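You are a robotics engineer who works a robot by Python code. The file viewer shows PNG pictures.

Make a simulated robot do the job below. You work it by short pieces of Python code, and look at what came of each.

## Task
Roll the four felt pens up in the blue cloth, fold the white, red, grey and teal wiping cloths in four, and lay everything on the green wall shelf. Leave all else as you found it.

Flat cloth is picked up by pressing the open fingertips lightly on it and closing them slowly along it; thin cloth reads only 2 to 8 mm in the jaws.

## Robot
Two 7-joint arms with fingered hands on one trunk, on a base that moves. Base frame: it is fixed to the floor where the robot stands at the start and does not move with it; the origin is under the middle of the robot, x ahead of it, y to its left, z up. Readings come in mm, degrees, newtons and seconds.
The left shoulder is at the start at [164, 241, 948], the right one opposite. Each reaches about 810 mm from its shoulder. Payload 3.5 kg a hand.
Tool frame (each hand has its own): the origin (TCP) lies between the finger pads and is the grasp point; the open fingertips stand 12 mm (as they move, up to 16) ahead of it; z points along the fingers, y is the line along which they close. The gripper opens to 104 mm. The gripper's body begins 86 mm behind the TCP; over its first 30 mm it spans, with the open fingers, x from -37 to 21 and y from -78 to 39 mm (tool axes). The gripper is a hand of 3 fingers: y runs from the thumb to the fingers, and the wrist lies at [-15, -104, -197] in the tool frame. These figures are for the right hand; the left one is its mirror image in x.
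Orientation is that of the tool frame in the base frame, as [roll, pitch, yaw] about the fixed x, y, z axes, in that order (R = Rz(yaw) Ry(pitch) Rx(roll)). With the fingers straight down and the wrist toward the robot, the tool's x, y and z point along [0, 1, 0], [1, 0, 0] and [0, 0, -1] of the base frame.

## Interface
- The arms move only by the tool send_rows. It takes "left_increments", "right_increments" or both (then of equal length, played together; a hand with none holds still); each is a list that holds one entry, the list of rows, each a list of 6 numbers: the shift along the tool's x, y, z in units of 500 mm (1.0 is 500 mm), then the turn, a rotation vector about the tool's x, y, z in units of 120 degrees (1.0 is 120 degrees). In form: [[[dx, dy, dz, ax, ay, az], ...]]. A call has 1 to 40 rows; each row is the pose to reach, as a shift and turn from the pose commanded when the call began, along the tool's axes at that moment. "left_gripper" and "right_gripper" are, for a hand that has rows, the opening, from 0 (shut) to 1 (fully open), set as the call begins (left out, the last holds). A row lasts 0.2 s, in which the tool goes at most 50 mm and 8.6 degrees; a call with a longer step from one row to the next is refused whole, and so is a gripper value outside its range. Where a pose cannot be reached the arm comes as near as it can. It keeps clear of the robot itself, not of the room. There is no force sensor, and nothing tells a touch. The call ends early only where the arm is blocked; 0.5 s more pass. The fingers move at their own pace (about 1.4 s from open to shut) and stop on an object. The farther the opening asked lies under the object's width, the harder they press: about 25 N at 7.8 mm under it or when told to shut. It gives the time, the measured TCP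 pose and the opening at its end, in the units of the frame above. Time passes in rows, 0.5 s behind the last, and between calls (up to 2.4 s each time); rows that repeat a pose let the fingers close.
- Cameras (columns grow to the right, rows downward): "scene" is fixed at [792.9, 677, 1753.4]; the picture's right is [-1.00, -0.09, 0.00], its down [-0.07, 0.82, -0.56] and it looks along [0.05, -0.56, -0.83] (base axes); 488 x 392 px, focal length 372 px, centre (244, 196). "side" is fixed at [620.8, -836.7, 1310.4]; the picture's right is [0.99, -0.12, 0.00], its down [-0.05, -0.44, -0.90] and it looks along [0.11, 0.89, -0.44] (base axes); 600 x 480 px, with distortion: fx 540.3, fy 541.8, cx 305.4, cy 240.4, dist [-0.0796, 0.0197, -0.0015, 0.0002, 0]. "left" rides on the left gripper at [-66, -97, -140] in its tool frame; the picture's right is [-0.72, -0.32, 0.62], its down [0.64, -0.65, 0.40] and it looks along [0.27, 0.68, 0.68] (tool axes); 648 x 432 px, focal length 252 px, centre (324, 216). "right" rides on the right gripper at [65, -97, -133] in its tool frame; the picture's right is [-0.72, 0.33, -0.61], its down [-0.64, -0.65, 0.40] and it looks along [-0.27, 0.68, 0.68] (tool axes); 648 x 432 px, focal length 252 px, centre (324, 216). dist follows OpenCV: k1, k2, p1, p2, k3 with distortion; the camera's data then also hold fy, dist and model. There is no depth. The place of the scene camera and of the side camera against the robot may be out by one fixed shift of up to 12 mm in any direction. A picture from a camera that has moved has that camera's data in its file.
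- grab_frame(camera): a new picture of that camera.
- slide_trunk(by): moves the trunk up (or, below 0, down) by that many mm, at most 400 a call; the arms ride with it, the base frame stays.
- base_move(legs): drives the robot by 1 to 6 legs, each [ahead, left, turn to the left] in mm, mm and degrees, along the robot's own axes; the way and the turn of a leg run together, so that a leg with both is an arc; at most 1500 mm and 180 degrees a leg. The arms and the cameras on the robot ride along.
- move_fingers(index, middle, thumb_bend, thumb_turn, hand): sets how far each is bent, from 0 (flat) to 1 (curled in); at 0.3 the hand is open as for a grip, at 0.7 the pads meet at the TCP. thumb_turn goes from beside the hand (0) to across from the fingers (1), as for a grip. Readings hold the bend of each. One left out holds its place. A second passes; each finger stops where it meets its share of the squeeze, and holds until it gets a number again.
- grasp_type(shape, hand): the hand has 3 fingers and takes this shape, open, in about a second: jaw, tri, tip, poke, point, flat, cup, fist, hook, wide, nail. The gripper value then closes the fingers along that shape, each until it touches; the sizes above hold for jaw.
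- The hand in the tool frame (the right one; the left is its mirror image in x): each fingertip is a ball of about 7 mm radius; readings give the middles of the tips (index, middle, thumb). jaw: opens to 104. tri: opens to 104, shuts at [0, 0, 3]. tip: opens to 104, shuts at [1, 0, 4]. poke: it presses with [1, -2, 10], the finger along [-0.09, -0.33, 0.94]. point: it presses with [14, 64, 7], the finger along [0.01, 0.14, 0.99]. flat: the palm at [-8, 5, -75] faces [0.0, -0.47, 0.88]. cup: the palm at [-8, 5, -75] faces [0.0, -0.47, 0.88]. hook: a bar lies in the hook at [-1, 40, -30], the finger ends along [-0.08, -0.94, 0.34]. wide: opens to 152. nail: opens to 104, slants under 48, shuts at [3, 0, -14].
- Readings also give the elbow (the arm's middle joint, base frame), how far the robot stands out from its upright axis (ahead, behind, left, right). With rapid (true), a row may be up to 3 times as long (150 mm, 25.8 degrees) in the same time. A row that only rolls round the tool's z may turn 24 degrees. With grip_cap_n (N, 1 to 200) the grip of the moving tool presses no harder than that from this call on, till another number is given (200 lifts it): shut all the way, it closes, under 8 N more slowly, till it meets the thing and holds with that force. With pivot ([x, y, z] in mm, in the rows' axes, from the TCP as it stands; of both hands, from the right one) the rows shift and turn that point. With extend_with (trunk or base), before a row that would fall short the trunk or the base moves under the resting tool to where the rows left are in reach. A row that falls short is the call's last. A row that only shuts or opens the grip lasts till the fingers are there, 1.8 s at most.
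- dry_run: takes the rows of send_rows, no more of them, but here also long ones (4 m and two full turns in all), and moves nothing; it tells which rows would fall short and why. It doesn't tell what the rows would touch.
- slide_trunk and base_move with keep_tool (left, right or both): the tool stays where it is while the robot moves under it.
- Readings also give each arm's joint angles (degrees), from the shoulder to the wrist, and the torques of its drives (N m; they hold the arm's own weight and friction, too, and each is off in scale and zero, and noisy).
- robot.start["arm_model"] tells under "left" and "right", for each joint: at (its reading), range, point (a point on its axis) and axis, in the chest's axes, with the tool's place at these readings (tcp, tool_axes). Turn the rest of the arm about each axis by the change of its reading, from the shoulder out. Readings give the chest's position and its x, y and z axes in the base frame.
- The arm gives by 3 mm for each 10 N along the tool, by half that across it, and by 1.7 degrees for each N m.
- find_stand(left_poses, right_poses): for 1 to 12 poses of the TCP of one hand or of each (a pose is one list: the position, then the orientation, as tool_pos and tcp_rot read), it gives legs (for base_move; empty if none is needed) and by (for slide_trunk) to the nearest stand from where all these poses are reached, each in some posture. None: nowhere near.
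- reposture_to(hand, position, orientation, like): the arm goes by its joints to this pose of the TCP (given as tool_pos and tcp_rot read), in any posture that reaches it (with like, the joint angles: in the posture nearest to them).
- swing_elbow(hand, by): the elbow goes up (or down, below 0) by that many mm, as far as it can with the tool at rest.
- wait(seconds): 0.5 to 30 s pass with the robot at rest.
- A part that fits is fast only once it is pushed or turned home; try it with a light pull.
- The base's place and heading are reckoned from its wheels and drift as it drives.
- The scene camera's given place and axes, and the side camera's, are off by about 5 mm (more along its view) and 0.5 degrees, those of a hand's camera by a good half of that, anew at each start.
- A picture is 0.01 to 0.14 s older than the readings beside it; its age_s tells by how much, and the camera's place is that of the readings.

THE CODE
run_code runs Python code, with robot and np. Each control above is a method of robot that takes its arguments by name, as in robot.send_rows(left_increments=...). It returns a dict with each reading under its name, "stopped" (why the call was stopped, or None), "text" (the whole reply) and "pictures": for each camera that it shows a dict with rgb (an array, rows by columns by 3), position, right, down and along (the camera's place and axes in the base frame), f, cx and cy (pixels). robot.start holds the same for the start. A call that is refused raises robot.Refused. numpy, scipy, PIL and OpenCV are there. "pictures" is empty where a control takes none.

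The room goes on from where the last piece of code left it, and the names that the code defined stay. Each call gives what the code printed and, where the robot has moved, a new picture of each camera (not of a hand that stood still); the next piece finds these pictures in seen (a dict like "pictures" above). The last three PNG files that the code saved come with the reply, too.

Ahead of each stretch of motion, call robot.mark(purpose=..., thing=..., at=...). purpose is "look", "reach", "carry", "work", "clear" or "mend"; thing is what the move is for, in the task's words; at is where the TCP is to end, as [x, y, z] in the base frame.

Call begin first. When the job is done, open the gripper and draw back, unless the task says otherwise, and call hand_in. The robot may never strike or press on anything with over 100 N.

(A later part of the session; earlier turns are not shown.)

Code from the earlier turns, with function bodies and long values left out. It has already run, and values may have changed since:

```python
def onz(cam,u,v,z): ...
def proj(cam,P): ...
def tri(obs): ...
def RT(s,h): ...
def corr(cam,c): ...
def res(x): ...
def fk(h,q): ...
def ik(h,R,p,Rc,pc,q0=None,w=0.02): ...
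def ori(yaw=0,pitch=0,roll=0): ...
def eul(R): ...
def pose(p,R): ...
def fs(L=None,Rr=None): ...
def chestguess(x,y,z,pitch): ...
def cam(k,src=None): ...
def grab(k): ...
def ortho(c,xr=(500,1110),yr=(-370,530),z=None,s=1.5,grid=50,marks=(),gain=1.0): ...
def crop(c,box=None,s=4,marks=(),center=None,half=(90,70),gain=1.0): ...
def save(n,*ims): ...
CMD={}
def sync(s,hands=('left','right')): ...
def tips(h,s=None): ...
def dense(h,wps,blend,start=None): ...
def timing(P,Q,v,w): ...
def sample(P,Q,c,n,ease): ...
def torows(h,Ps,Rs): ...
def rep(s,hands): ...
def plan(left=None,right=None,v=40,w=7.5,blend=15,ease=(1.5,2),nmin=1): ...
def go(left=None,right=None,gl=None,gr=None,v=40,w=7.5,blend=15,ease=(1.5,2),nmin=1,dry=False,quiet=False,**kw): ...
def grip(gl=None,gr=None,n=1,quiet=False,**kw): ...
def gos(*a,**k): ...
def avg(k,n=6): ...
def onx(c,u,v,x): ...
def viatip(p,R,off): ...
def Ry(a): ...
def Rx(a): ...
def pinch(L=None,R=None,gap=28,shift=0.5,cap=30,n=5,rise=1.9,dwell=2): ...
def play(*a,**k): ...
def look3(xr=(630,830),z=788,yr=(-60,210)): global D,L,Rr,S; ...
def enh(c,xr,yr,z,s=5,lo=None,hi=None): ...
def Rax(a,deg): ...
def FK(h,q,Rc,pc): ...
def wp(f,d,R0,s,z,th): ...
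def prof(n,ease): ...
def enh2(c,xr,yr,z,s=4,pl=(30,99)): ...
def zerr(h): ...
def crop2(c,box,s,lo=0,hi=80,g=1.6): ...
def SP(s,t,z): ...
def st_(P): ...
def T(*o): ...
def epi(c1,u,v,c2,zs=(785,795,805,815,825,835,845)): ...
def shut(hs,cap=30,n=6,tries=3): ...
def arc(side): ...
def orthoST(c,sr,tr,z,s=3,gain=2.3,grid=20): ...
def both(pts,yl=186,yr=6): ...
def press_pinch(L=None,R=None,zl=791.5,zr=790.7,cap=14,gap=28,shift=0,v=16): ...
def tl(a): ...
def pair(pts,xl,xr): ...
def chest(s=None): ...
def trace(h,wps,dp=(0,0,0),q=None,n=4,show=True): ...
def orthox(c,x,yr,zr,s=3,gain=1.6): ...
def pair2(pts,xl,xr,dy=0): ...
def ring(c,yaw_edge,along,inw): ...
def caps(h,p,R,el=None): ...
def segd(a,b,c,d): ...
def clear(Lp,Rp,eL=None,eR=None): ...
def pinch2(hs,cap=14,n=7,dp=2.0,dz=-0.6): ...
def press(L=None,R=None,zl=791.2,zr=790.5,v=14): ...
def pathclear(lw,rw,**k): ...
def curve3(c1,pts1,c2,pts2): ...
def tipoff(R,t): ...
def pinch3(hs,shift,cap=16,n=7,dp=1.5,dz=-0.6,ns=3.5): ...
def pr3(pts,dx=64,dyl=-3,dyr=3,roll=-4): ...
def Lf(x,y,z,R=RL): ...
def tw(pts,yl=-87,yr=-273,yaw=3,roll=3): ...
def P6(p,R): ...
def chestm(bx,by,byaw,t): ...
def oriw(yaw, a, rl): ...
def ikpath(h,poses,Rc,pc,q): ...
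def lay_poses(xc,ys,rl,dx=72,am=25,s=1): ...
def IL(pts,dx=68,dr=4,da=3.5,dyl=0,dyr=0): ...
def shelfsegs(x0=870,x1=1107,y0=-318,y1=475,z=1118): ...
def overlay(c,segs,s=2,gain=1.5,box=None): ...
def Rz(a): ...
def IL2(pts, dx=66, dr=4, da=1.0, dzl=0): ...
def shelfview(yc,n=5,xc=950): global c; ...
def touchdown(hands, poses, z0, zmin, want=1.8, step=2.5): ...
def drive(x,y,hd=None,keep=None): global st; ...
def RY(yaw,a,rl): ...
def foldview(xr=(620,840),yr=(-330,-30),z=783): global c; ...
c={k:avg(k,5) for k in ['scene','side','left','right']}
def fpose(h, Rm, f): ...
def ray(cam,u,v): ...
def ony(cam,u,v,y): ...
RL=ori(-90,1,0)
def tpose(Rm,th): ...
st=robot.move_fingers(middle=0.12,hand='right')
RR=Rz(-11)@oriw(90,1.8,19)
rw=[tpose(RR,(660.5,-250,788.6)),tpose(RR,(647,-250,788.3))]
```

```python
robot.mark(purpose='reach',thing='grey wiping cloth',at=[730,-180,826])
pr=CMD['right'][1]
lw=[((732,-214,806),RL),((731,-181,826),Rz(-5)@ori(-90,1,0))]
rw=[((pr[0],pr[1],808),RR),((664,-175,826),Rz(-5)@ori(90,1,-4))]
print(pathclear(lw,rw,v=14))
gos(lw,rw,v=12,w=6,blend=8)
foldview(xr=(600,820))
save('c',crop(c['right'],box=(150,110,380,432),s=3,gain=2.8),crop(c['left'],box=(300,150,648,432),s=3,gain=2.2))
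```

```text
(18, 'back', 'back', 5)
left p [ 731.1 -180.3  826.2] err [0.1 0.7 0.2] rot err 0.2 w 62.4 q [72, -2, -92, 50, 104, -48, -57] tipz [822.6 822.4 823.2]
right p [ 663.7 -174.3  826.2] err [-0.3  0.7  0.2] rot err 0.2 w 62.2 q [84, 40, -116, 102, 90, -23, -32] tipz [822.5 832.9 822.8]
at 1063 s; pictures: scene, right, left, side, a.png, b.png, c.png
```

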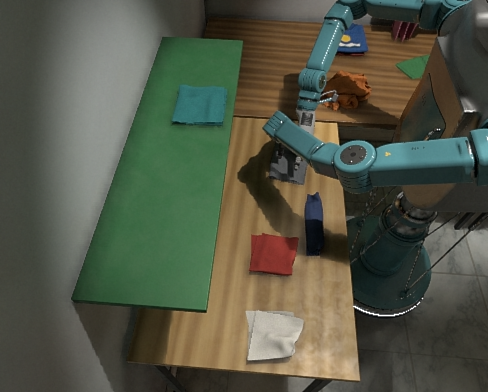

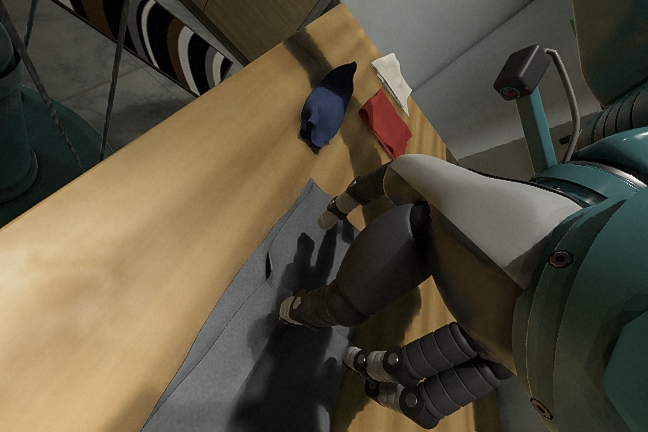

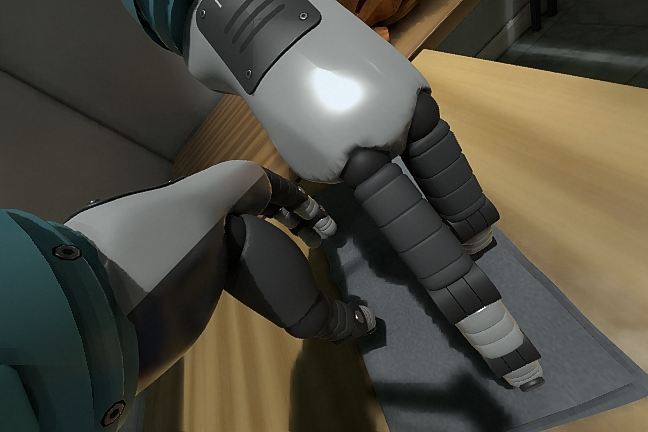

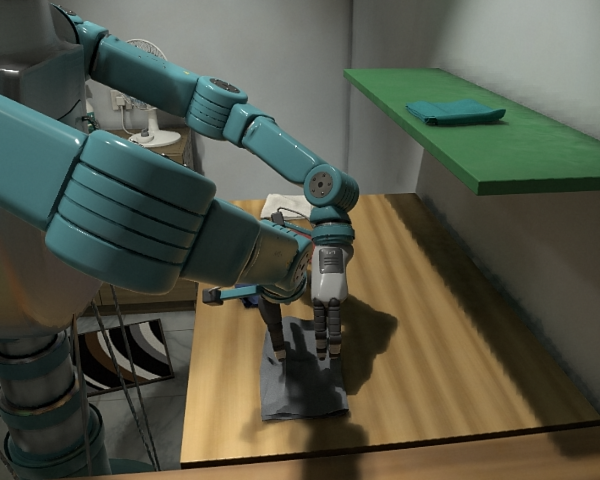

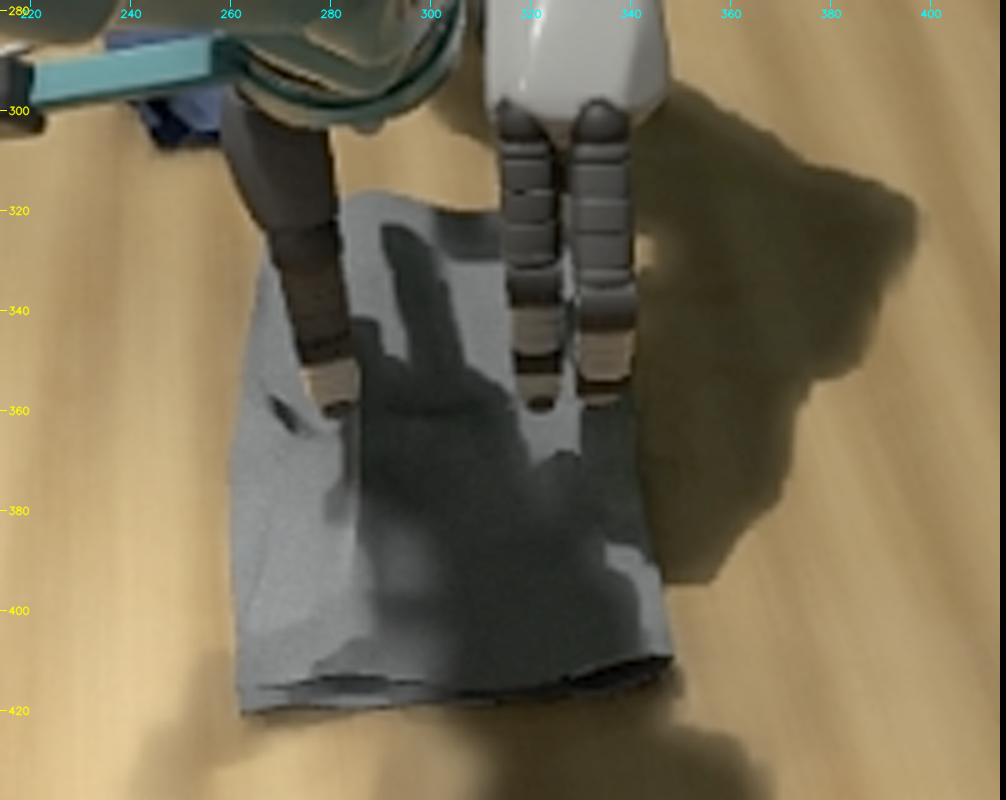

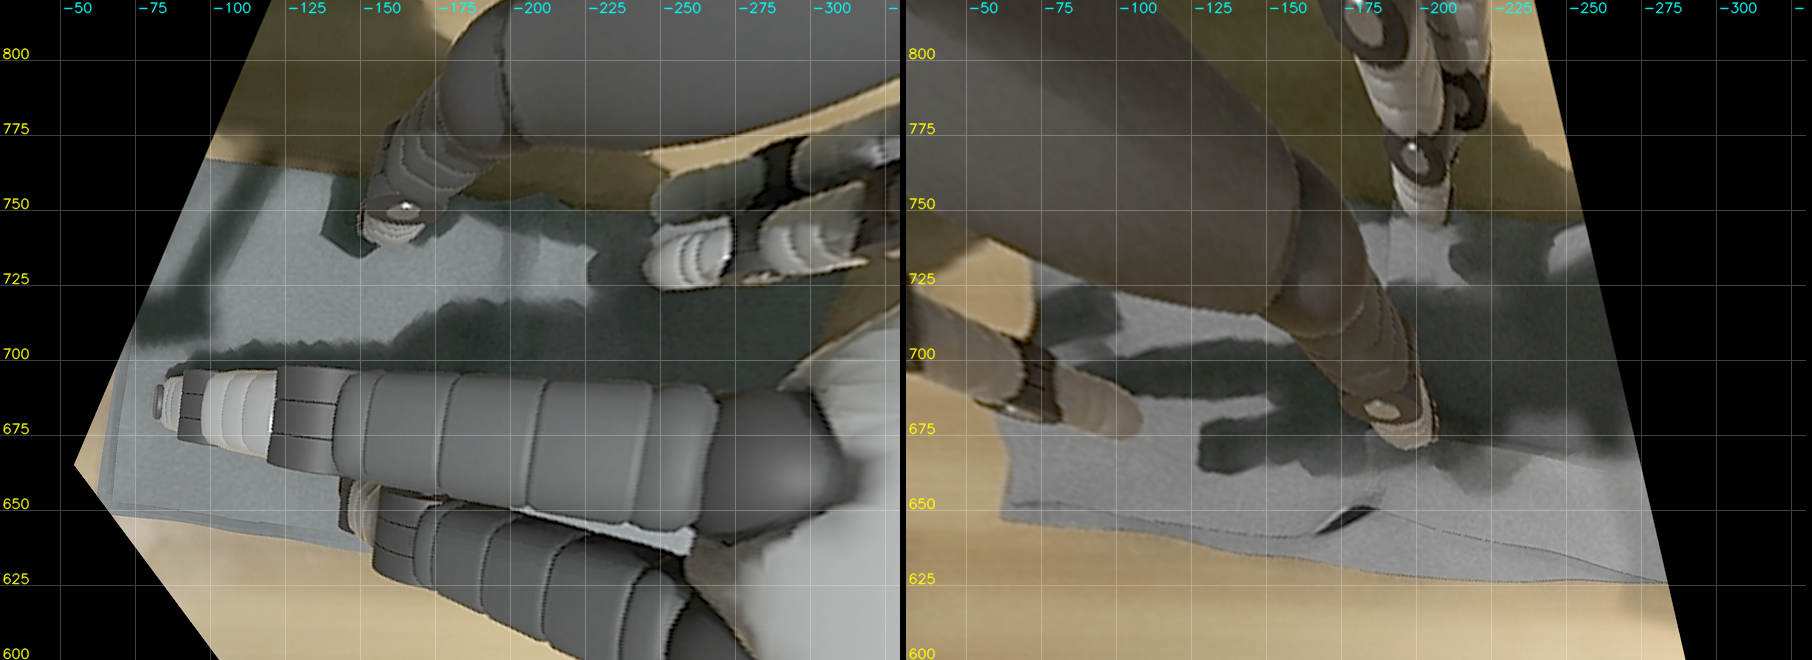

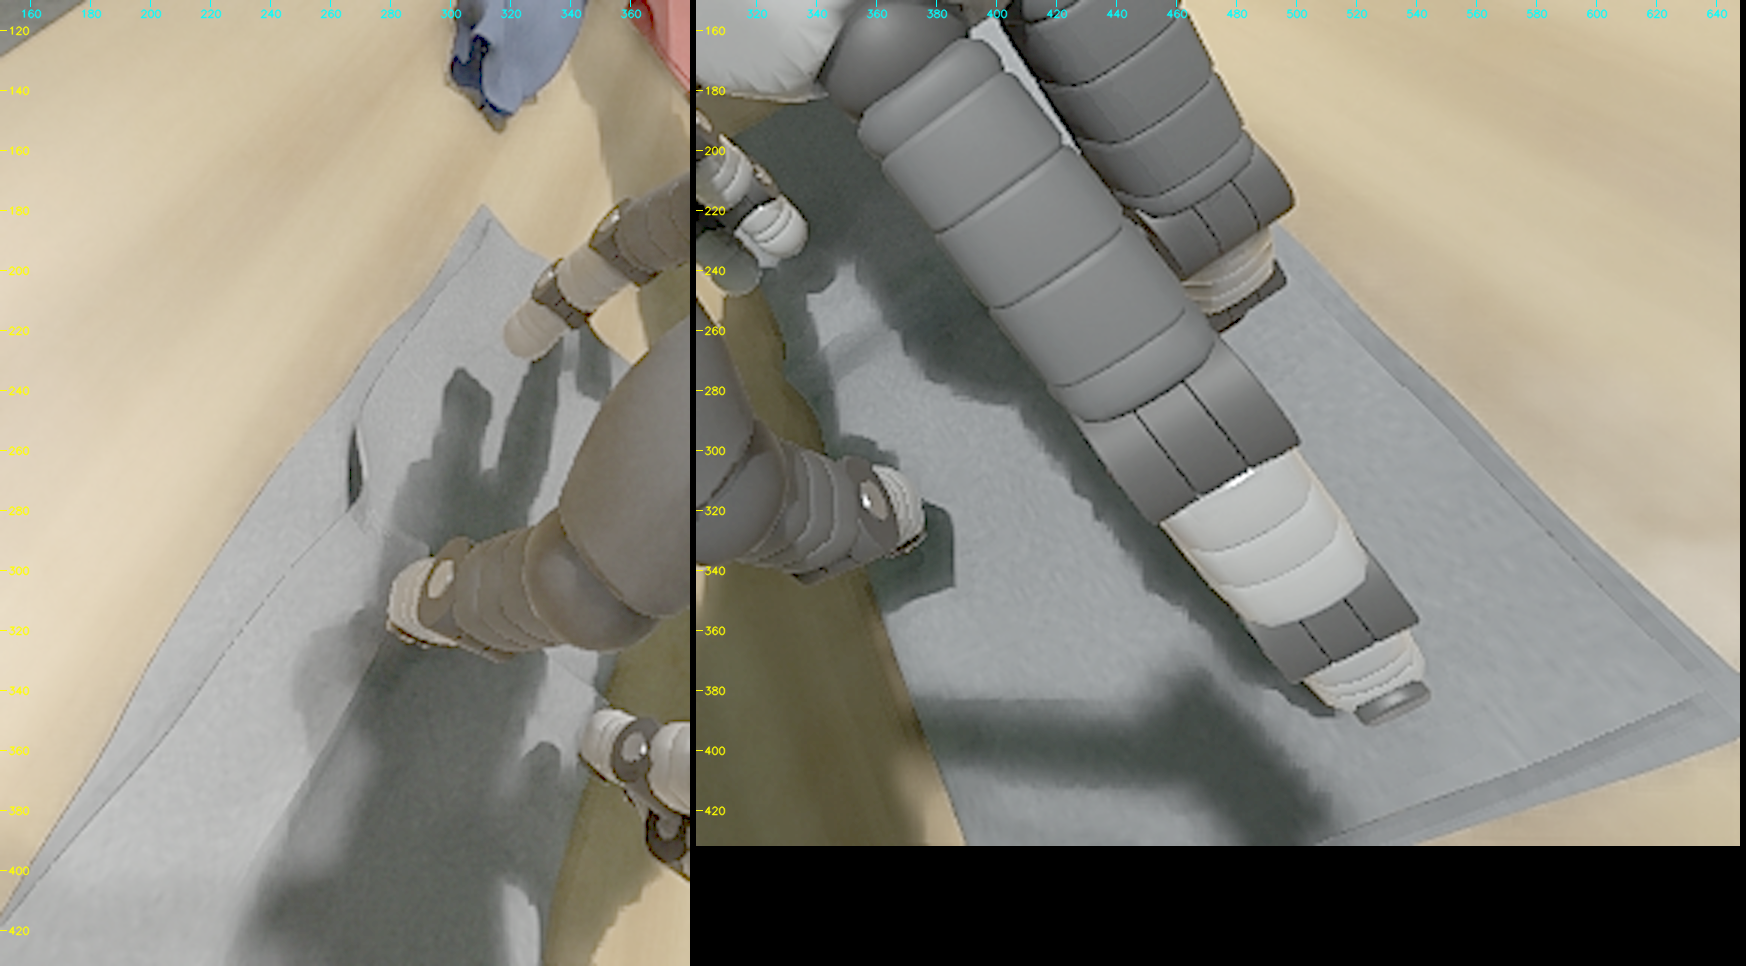

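```python
robot.mark(purpose='reach',thing='grey wiping cloth',at=[729,-182,791.6])
RL=Rz(-4)@ori(-90,1,0);RR=Rz(-4)@ori(90,1,-4)
gos([((729.5,-182,812),RL)],[((665,-177.5,812),RR)],gl=38,gr=38,v=3,nmin=6,quiet=True)
print(st['left_fingertips'],st['right_fingertips'])
hs=press(((729.5,-182),RL),((665,-177.5),RR),zl=791.4,zr=790.9)
print(tips('left'),tips('right'))
```

```text
[[-5.8, 26.3, 3.3], [10.8, 25.8, 3.8], [0.7, -25.8, 3.4]] [[6.0, 25.4, 3.1], [-10.7, 26.9, 3.5], [0.2, -26.9, 2.3]]
above [np.float64(0.0), np.float64(0.3)] [36.7, 38.9]
press [np.float64(2.3), np.float64(2.3)]
[[ 721.7 -207.7  790.7]
 [ 738.3 -208.3  790.3]
 [ 731.2 -154.9  790. ]] [[ 660.9 -151.   790. ]
 [ 678.8 -151.7  790.3]
 [ 662.9 -203.6  790.5]]
at 1066 s; pictures: scene, right, left, side
```

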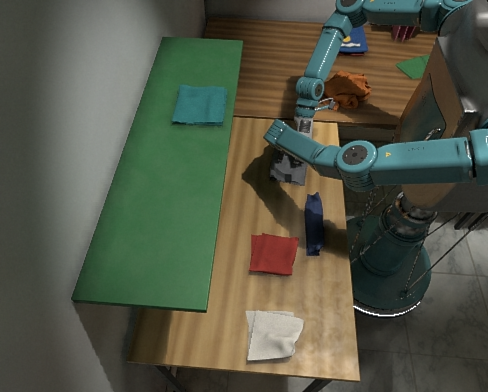

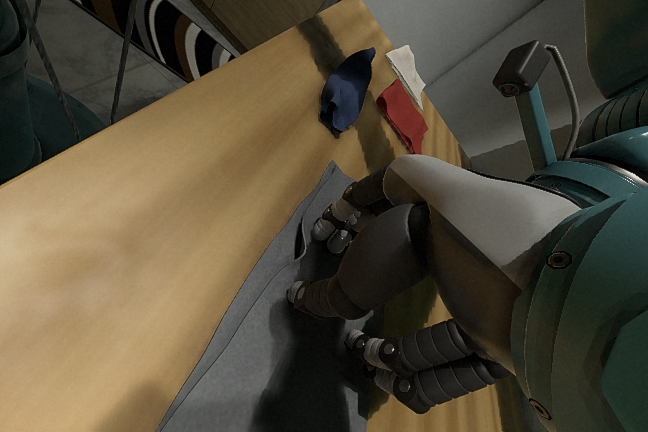

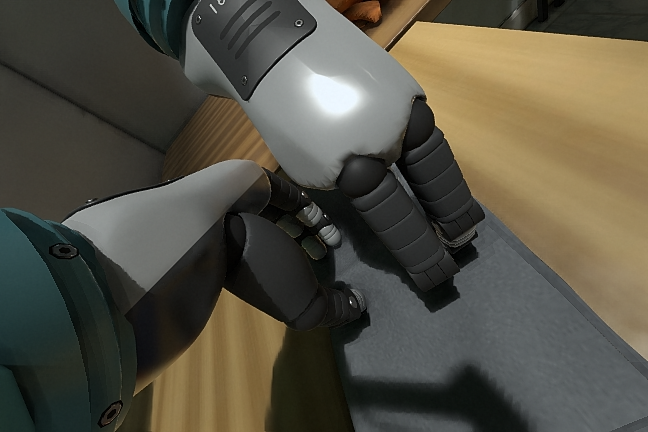

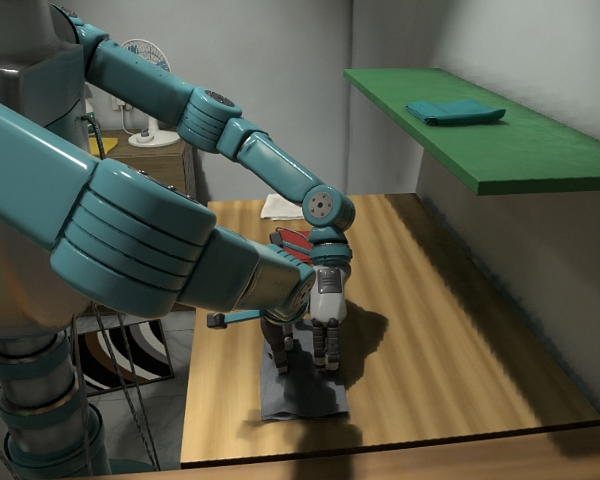

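```python
robot.mark(purpose='work',thing='grey wiping cloth',at=[729,-182,822])
pinch2(hs,cap=16,dp=1.5,dz=-.6)
gos([((729.5,-182,822),RL)],[((665,-177.5,822),RR)],v=8)
c={k:avg(k,4) for k in ['side','left','right']}
save('a',crop(c['side'],center=(690,-200,805),half=(80,70),s=6,gain=1.5))
save('c',crop(c['right'],box=(150,110,380,432),s=3,gain=2.8),crop(c['left'],box=(300,150,648,432),s=3,gain=2.2))
```

```text
[('left', 0.0, np.float64(4.0), [[-5.6, 3.6, 5.1], [11.6, 5.0, 4.8], [1.0, -10.2, 5.1]]), ('right', 0.0, np.float64(4.0), [[6.1, 6.0, 5.0], [-11.4, 3.5, 5.4], [-1.7, -12.2, 3.3]])]
left p [ 728.7 -181.8  822. ] err [-0.8  0.2  0. ] rot err 0.3 w 0.0 q [71, -2, -91, 50, 102, -47, -56] tipz [818.2 818.3 818.2]
right p [ 664.8 -176.7  822.7] err [-0.2  0.8  0.7] rot err 0.2 w 0.0 q [84, 40, -116, 101, 93, -24, -36] tipz [818.4 818.1 819.1]
at 1070 s; pictures: scene, right, left, side, a.png, c.png
```

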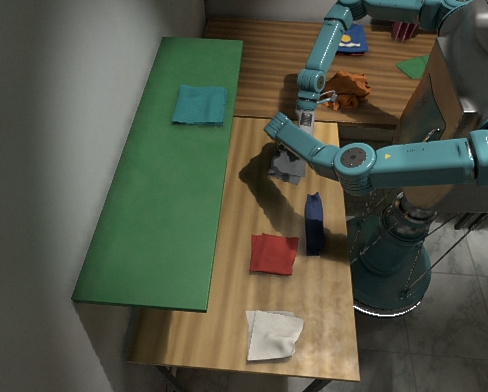

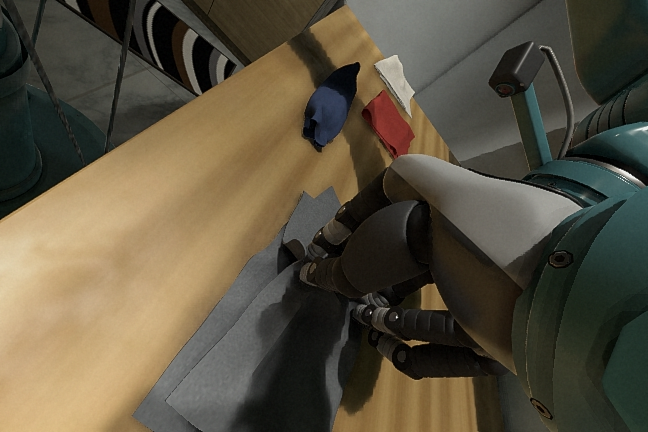

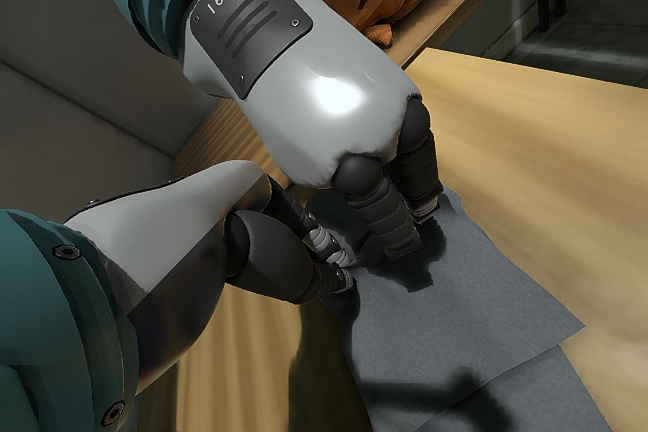

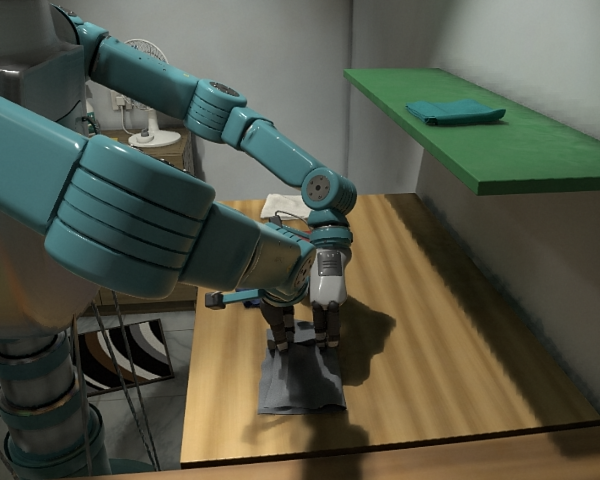

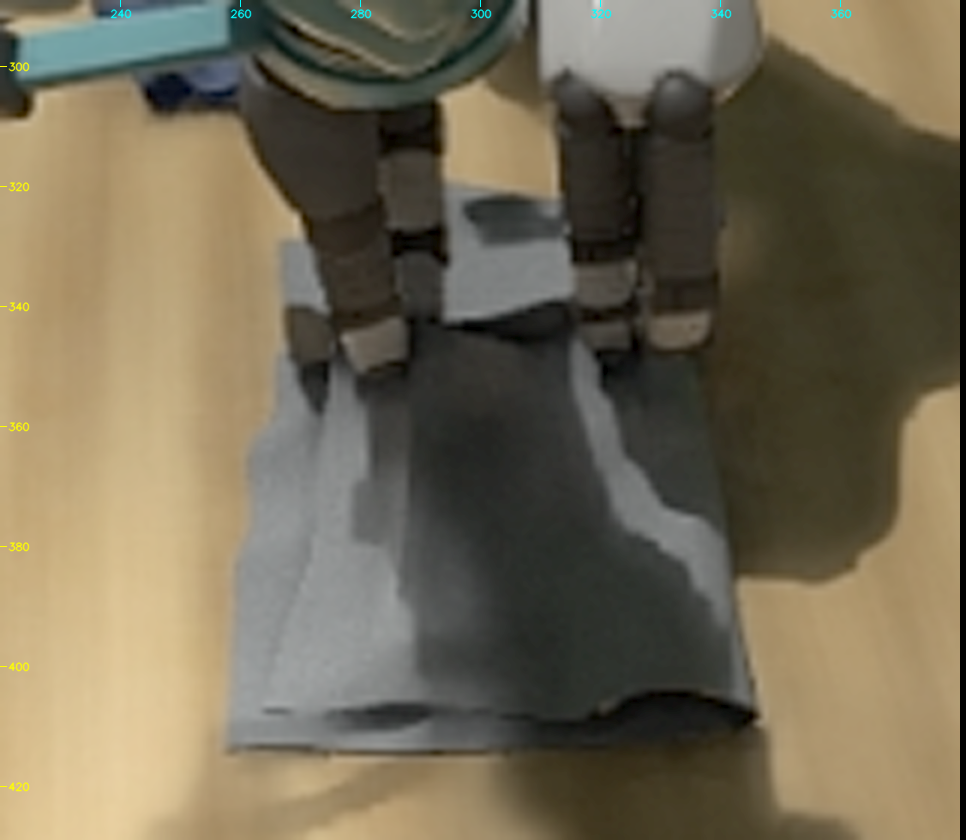

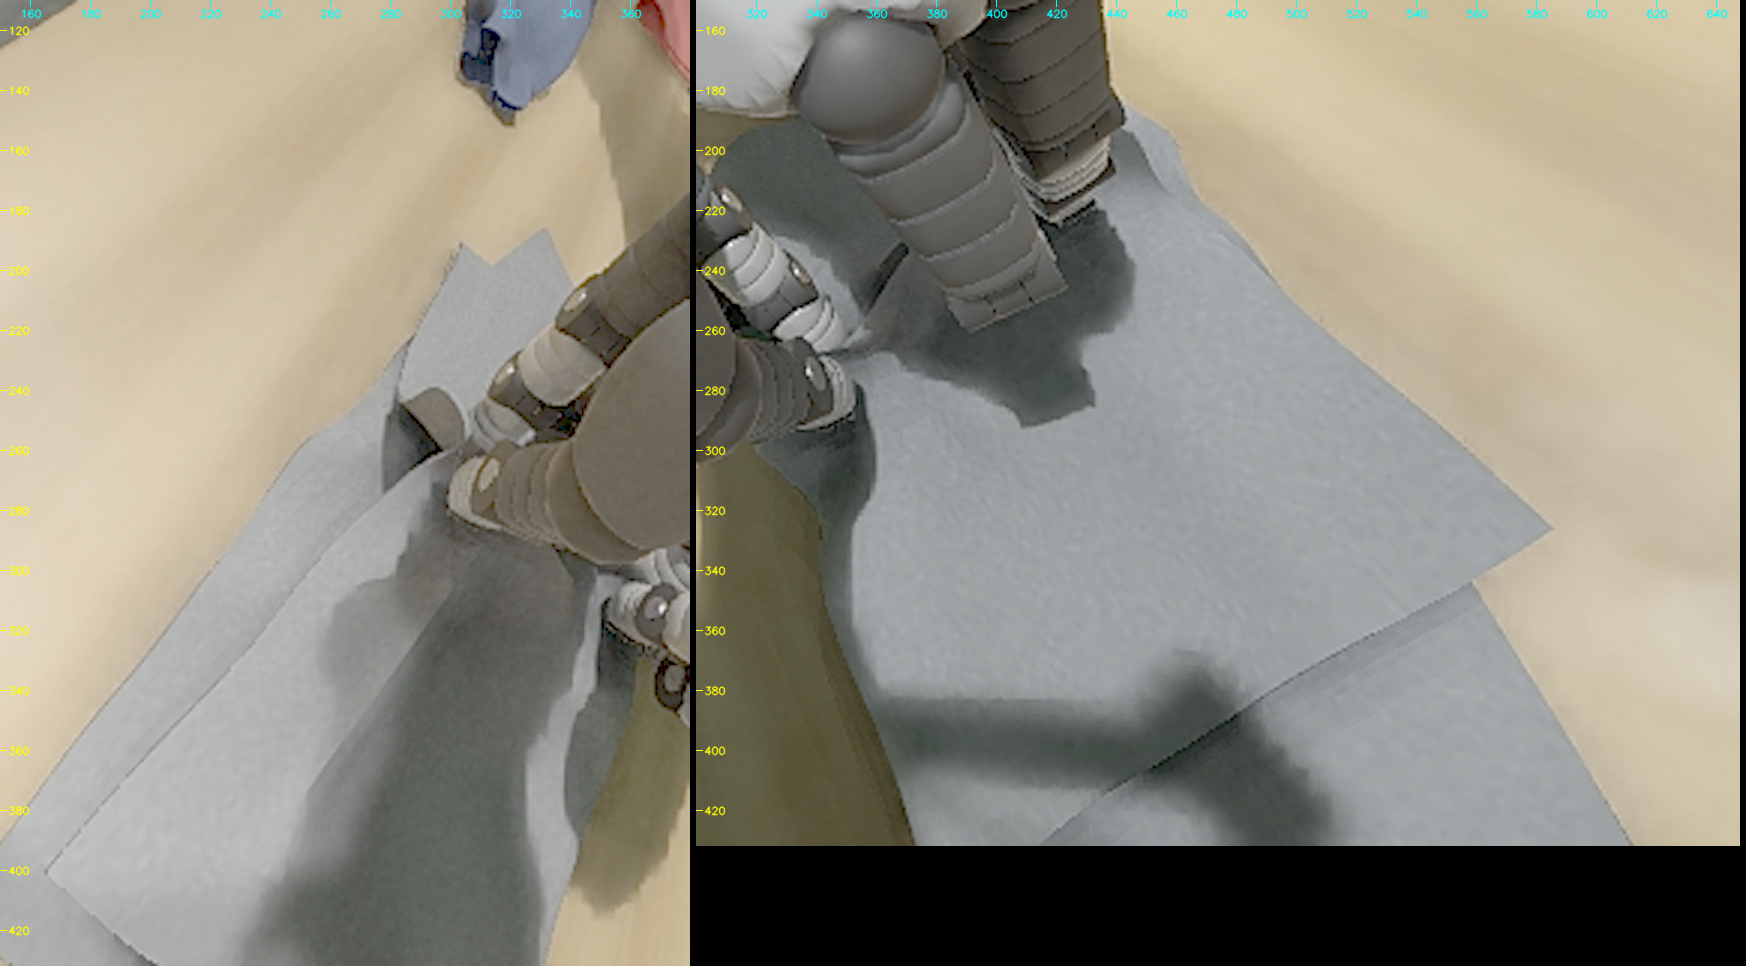

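```python
c['scene']=avg('scene',5)
save('b',ortho(c['left'],(600,820),(-330,-30),z=783,s=3,gain=1.9,grid=25),ortho(c['right'],(600,820),(-330,-30),z=783,s=3,gain=2.2,grid=25))
save('d',crop(c['scene'],center=(690,-170,800),half=(40,45),s=9,gain=1.6),crop(c['left'],box=(280,200,420,432),s=3.5,gain=2.6),crop(c['right'],box=(300,270,420,432),s=5,gain=2.8))
```

```text
at 1070 s; pictures: b.png, d.png
```

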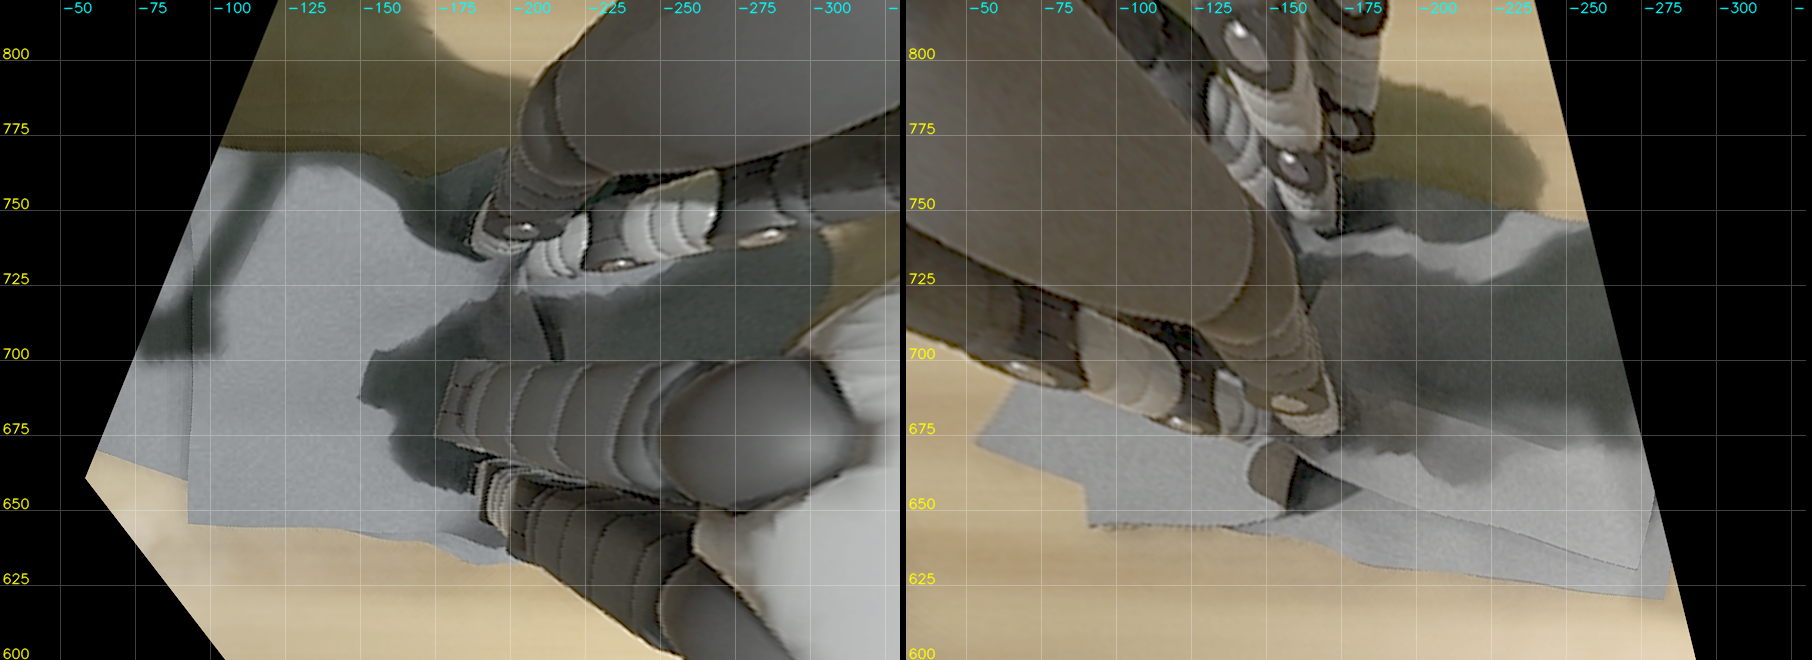

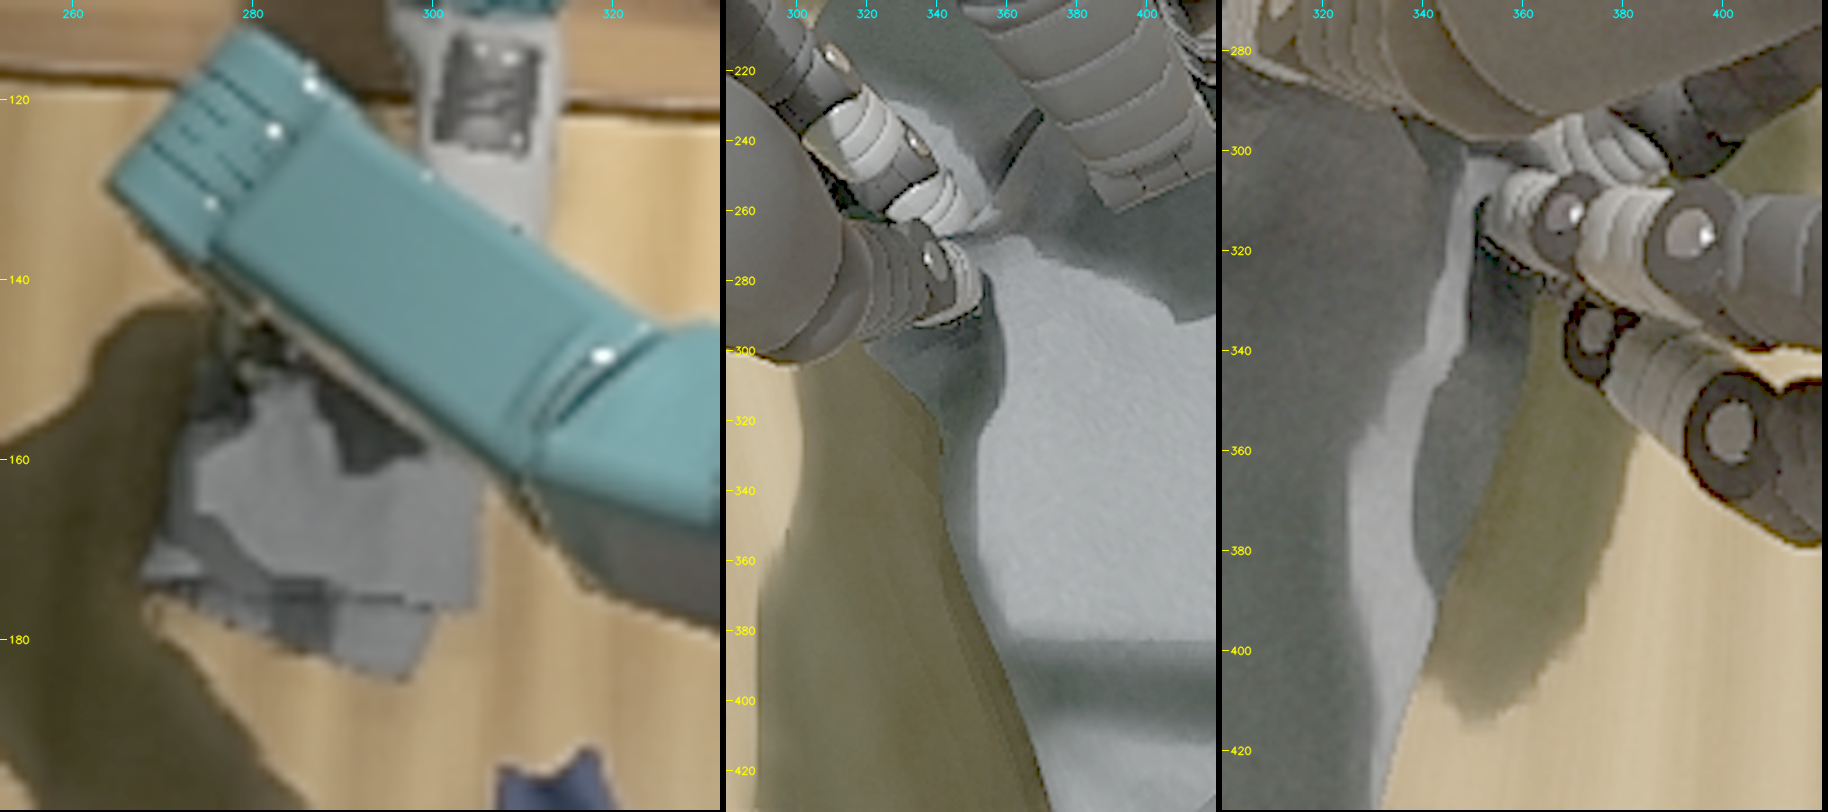

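```python
robot.mark(purpose='mend',thing='grey wiping cloth',at=[729,-182,793])
RR8=Rz(-4)@ori(90,1,-6)
lw=[((729.5,-182,802),RL),((729.5,-182,793.0),RL)]
rw=[((673,-177.5,802),RR8),((673,-177.5,792.5),RR8)]
print(pathclear(lw,rw,v=6))
gos(lw,rw,v=6,blend=3)
print([round(zerr(h),1) for h in ('left','right')])
gos([((729.5,-182,792.0),RL)],[((673,-177.5,791.5),RR8)],gl=42,gr=42,v=1,nmin=4)
print([round(zerr(h),1) for h in ('left','right')],tips('left'),tips('right'))
foldview(xr=(600,820))
```

```text
(12, 'back', 'back', 4)
left p [ 729.3 -181.9  794.5] err [-0.2  0.1  1.5] rot err 0.1 w 0.0 q [68, -5, -89, 42, 103, -47, -62] tipz [790.4 790.8 790.5]
right p [ 673.1 -176.7  795.2] err [0.1 0.8 2.7] rot err 0.3 w 0.0 q [80, 38, -115, 96, 93, -21, -40] tipz [790.8 791.  791.6]
[np.float64(1.5), np.float64(2.7)]
left p [ 729.2 -181.9  793.2] err [-0.3  0.1  1.2] rot err 0.1 w 31.9 q [67, -5, -89, 42, 103, -47, -62] tipz [789.3 790.9 790.2]
right p [ 672.7 -176.8  792.5] err [-0.3  0.7  1. ] rot err 0.3 w 28.6 q [79, 38, -115, 96, 92, -20, -39] tipz [788.8 791.4 791. ]
[np.float64(1.2), np.float64(1.0)] [[ 722.1 -208.3  789.3]
 [ 738.6 -204.7  790.9]
 [ 731.1 -163.7  790.2]] [[ 669.2 -154.3  788.8]
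 [ 685.3 -158.   791.4]
 [ 672.3 -192.9  791. ]]
at 1074 s; pictures: scene, right, left, side, a.png, b.png
```

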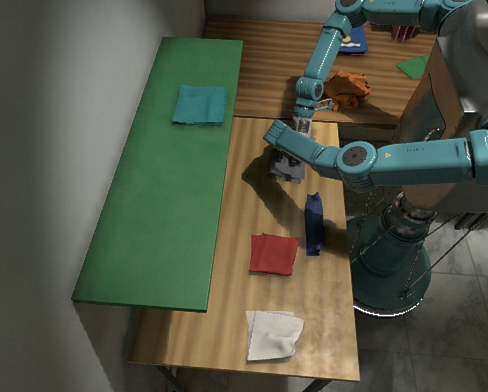

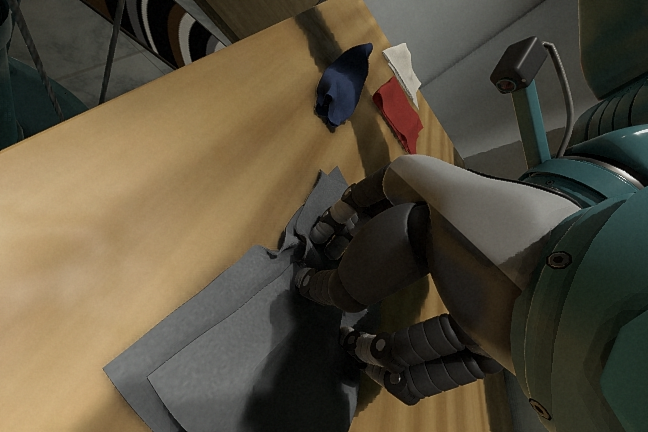

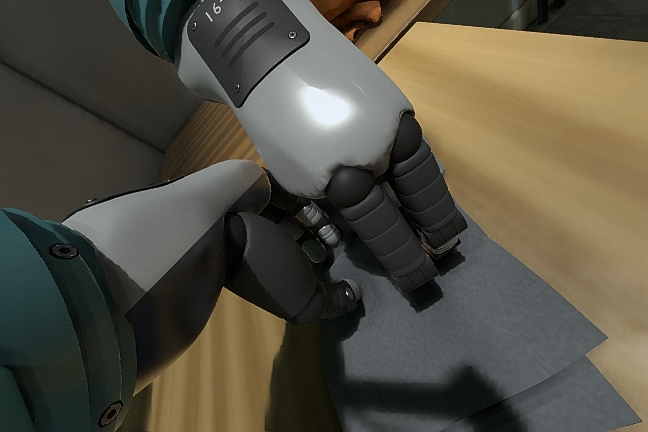

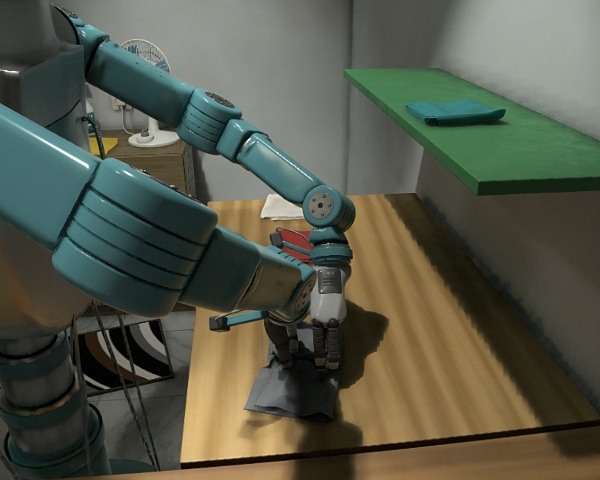

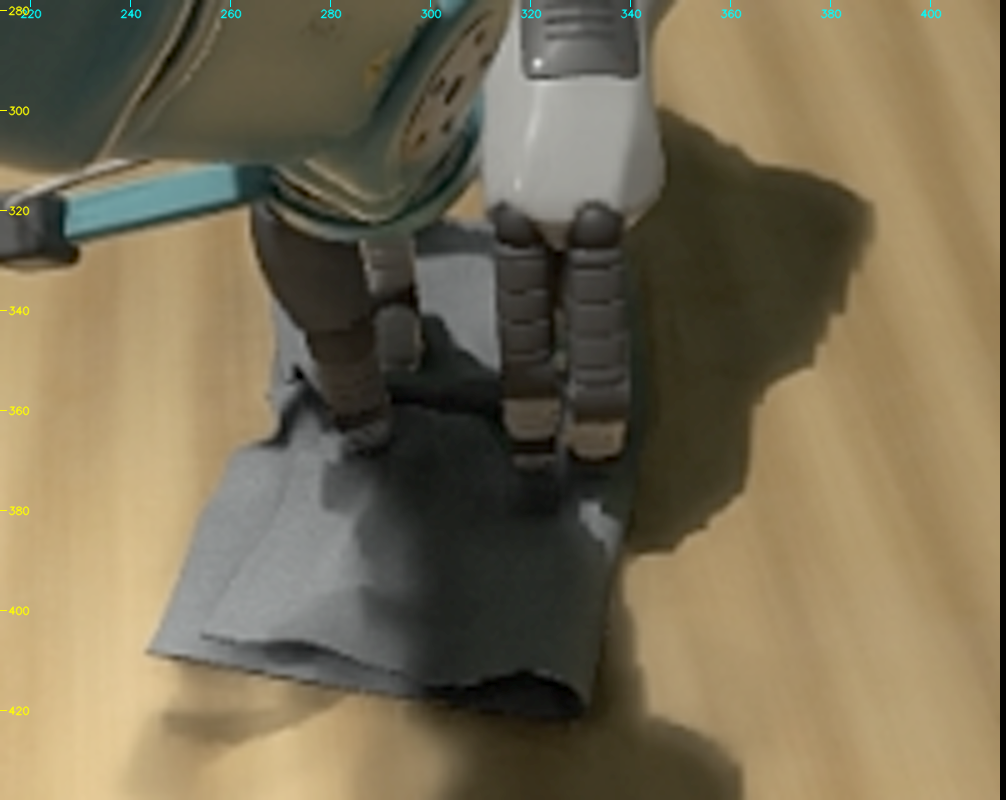

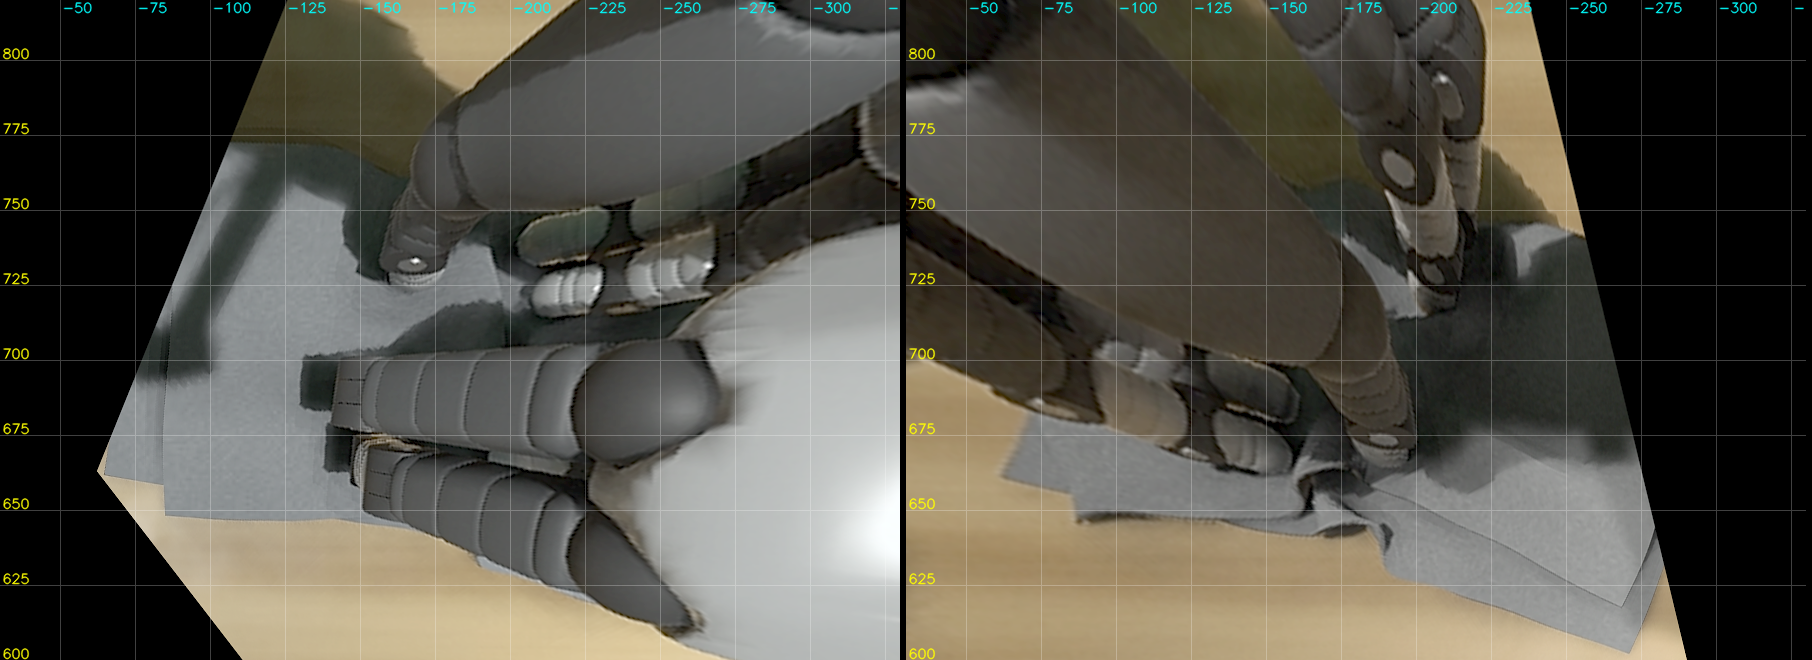

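```python
robot.mark(purpose='mend',thing='grey wiping cloth',at=[729,-182,828])
lw=[((729.5,-182,806),RL),((729.5,-182,830),RL)]
rw=[((673,-177.5,806),RR8),((660,-177.5,830),RR8)]
gos(lw,rw,v=10,blend=6)
foldview(xr=(590,810))
c['scene']=avg('scene',5)
save('c',crop(c['right'],box=(110,150,380,432),s=3.2,gain=2.8),crop(c['left'],box=(300,150,648,432),s=3,gain=2.2))
```

```text
left p [ 729.2 -181.9  830.4] err [-0.3  0.1  0.4] rot err 0.2 w 41.4 q [73, -1, -93, 52, 104, -47, -54] tipz [826.2 826.5 827.6]
right p [ 659.8 -177.3  830.2] err [-0.2  0.2  0.2] rot err 0.3 w 41.2 q [86, 41, -118, 105, 85, -22, -28] tipz [826.4 827.3 826.6]
at 1076 s; pictures: scene, right, left, side, a.png, b.png, c.png
```

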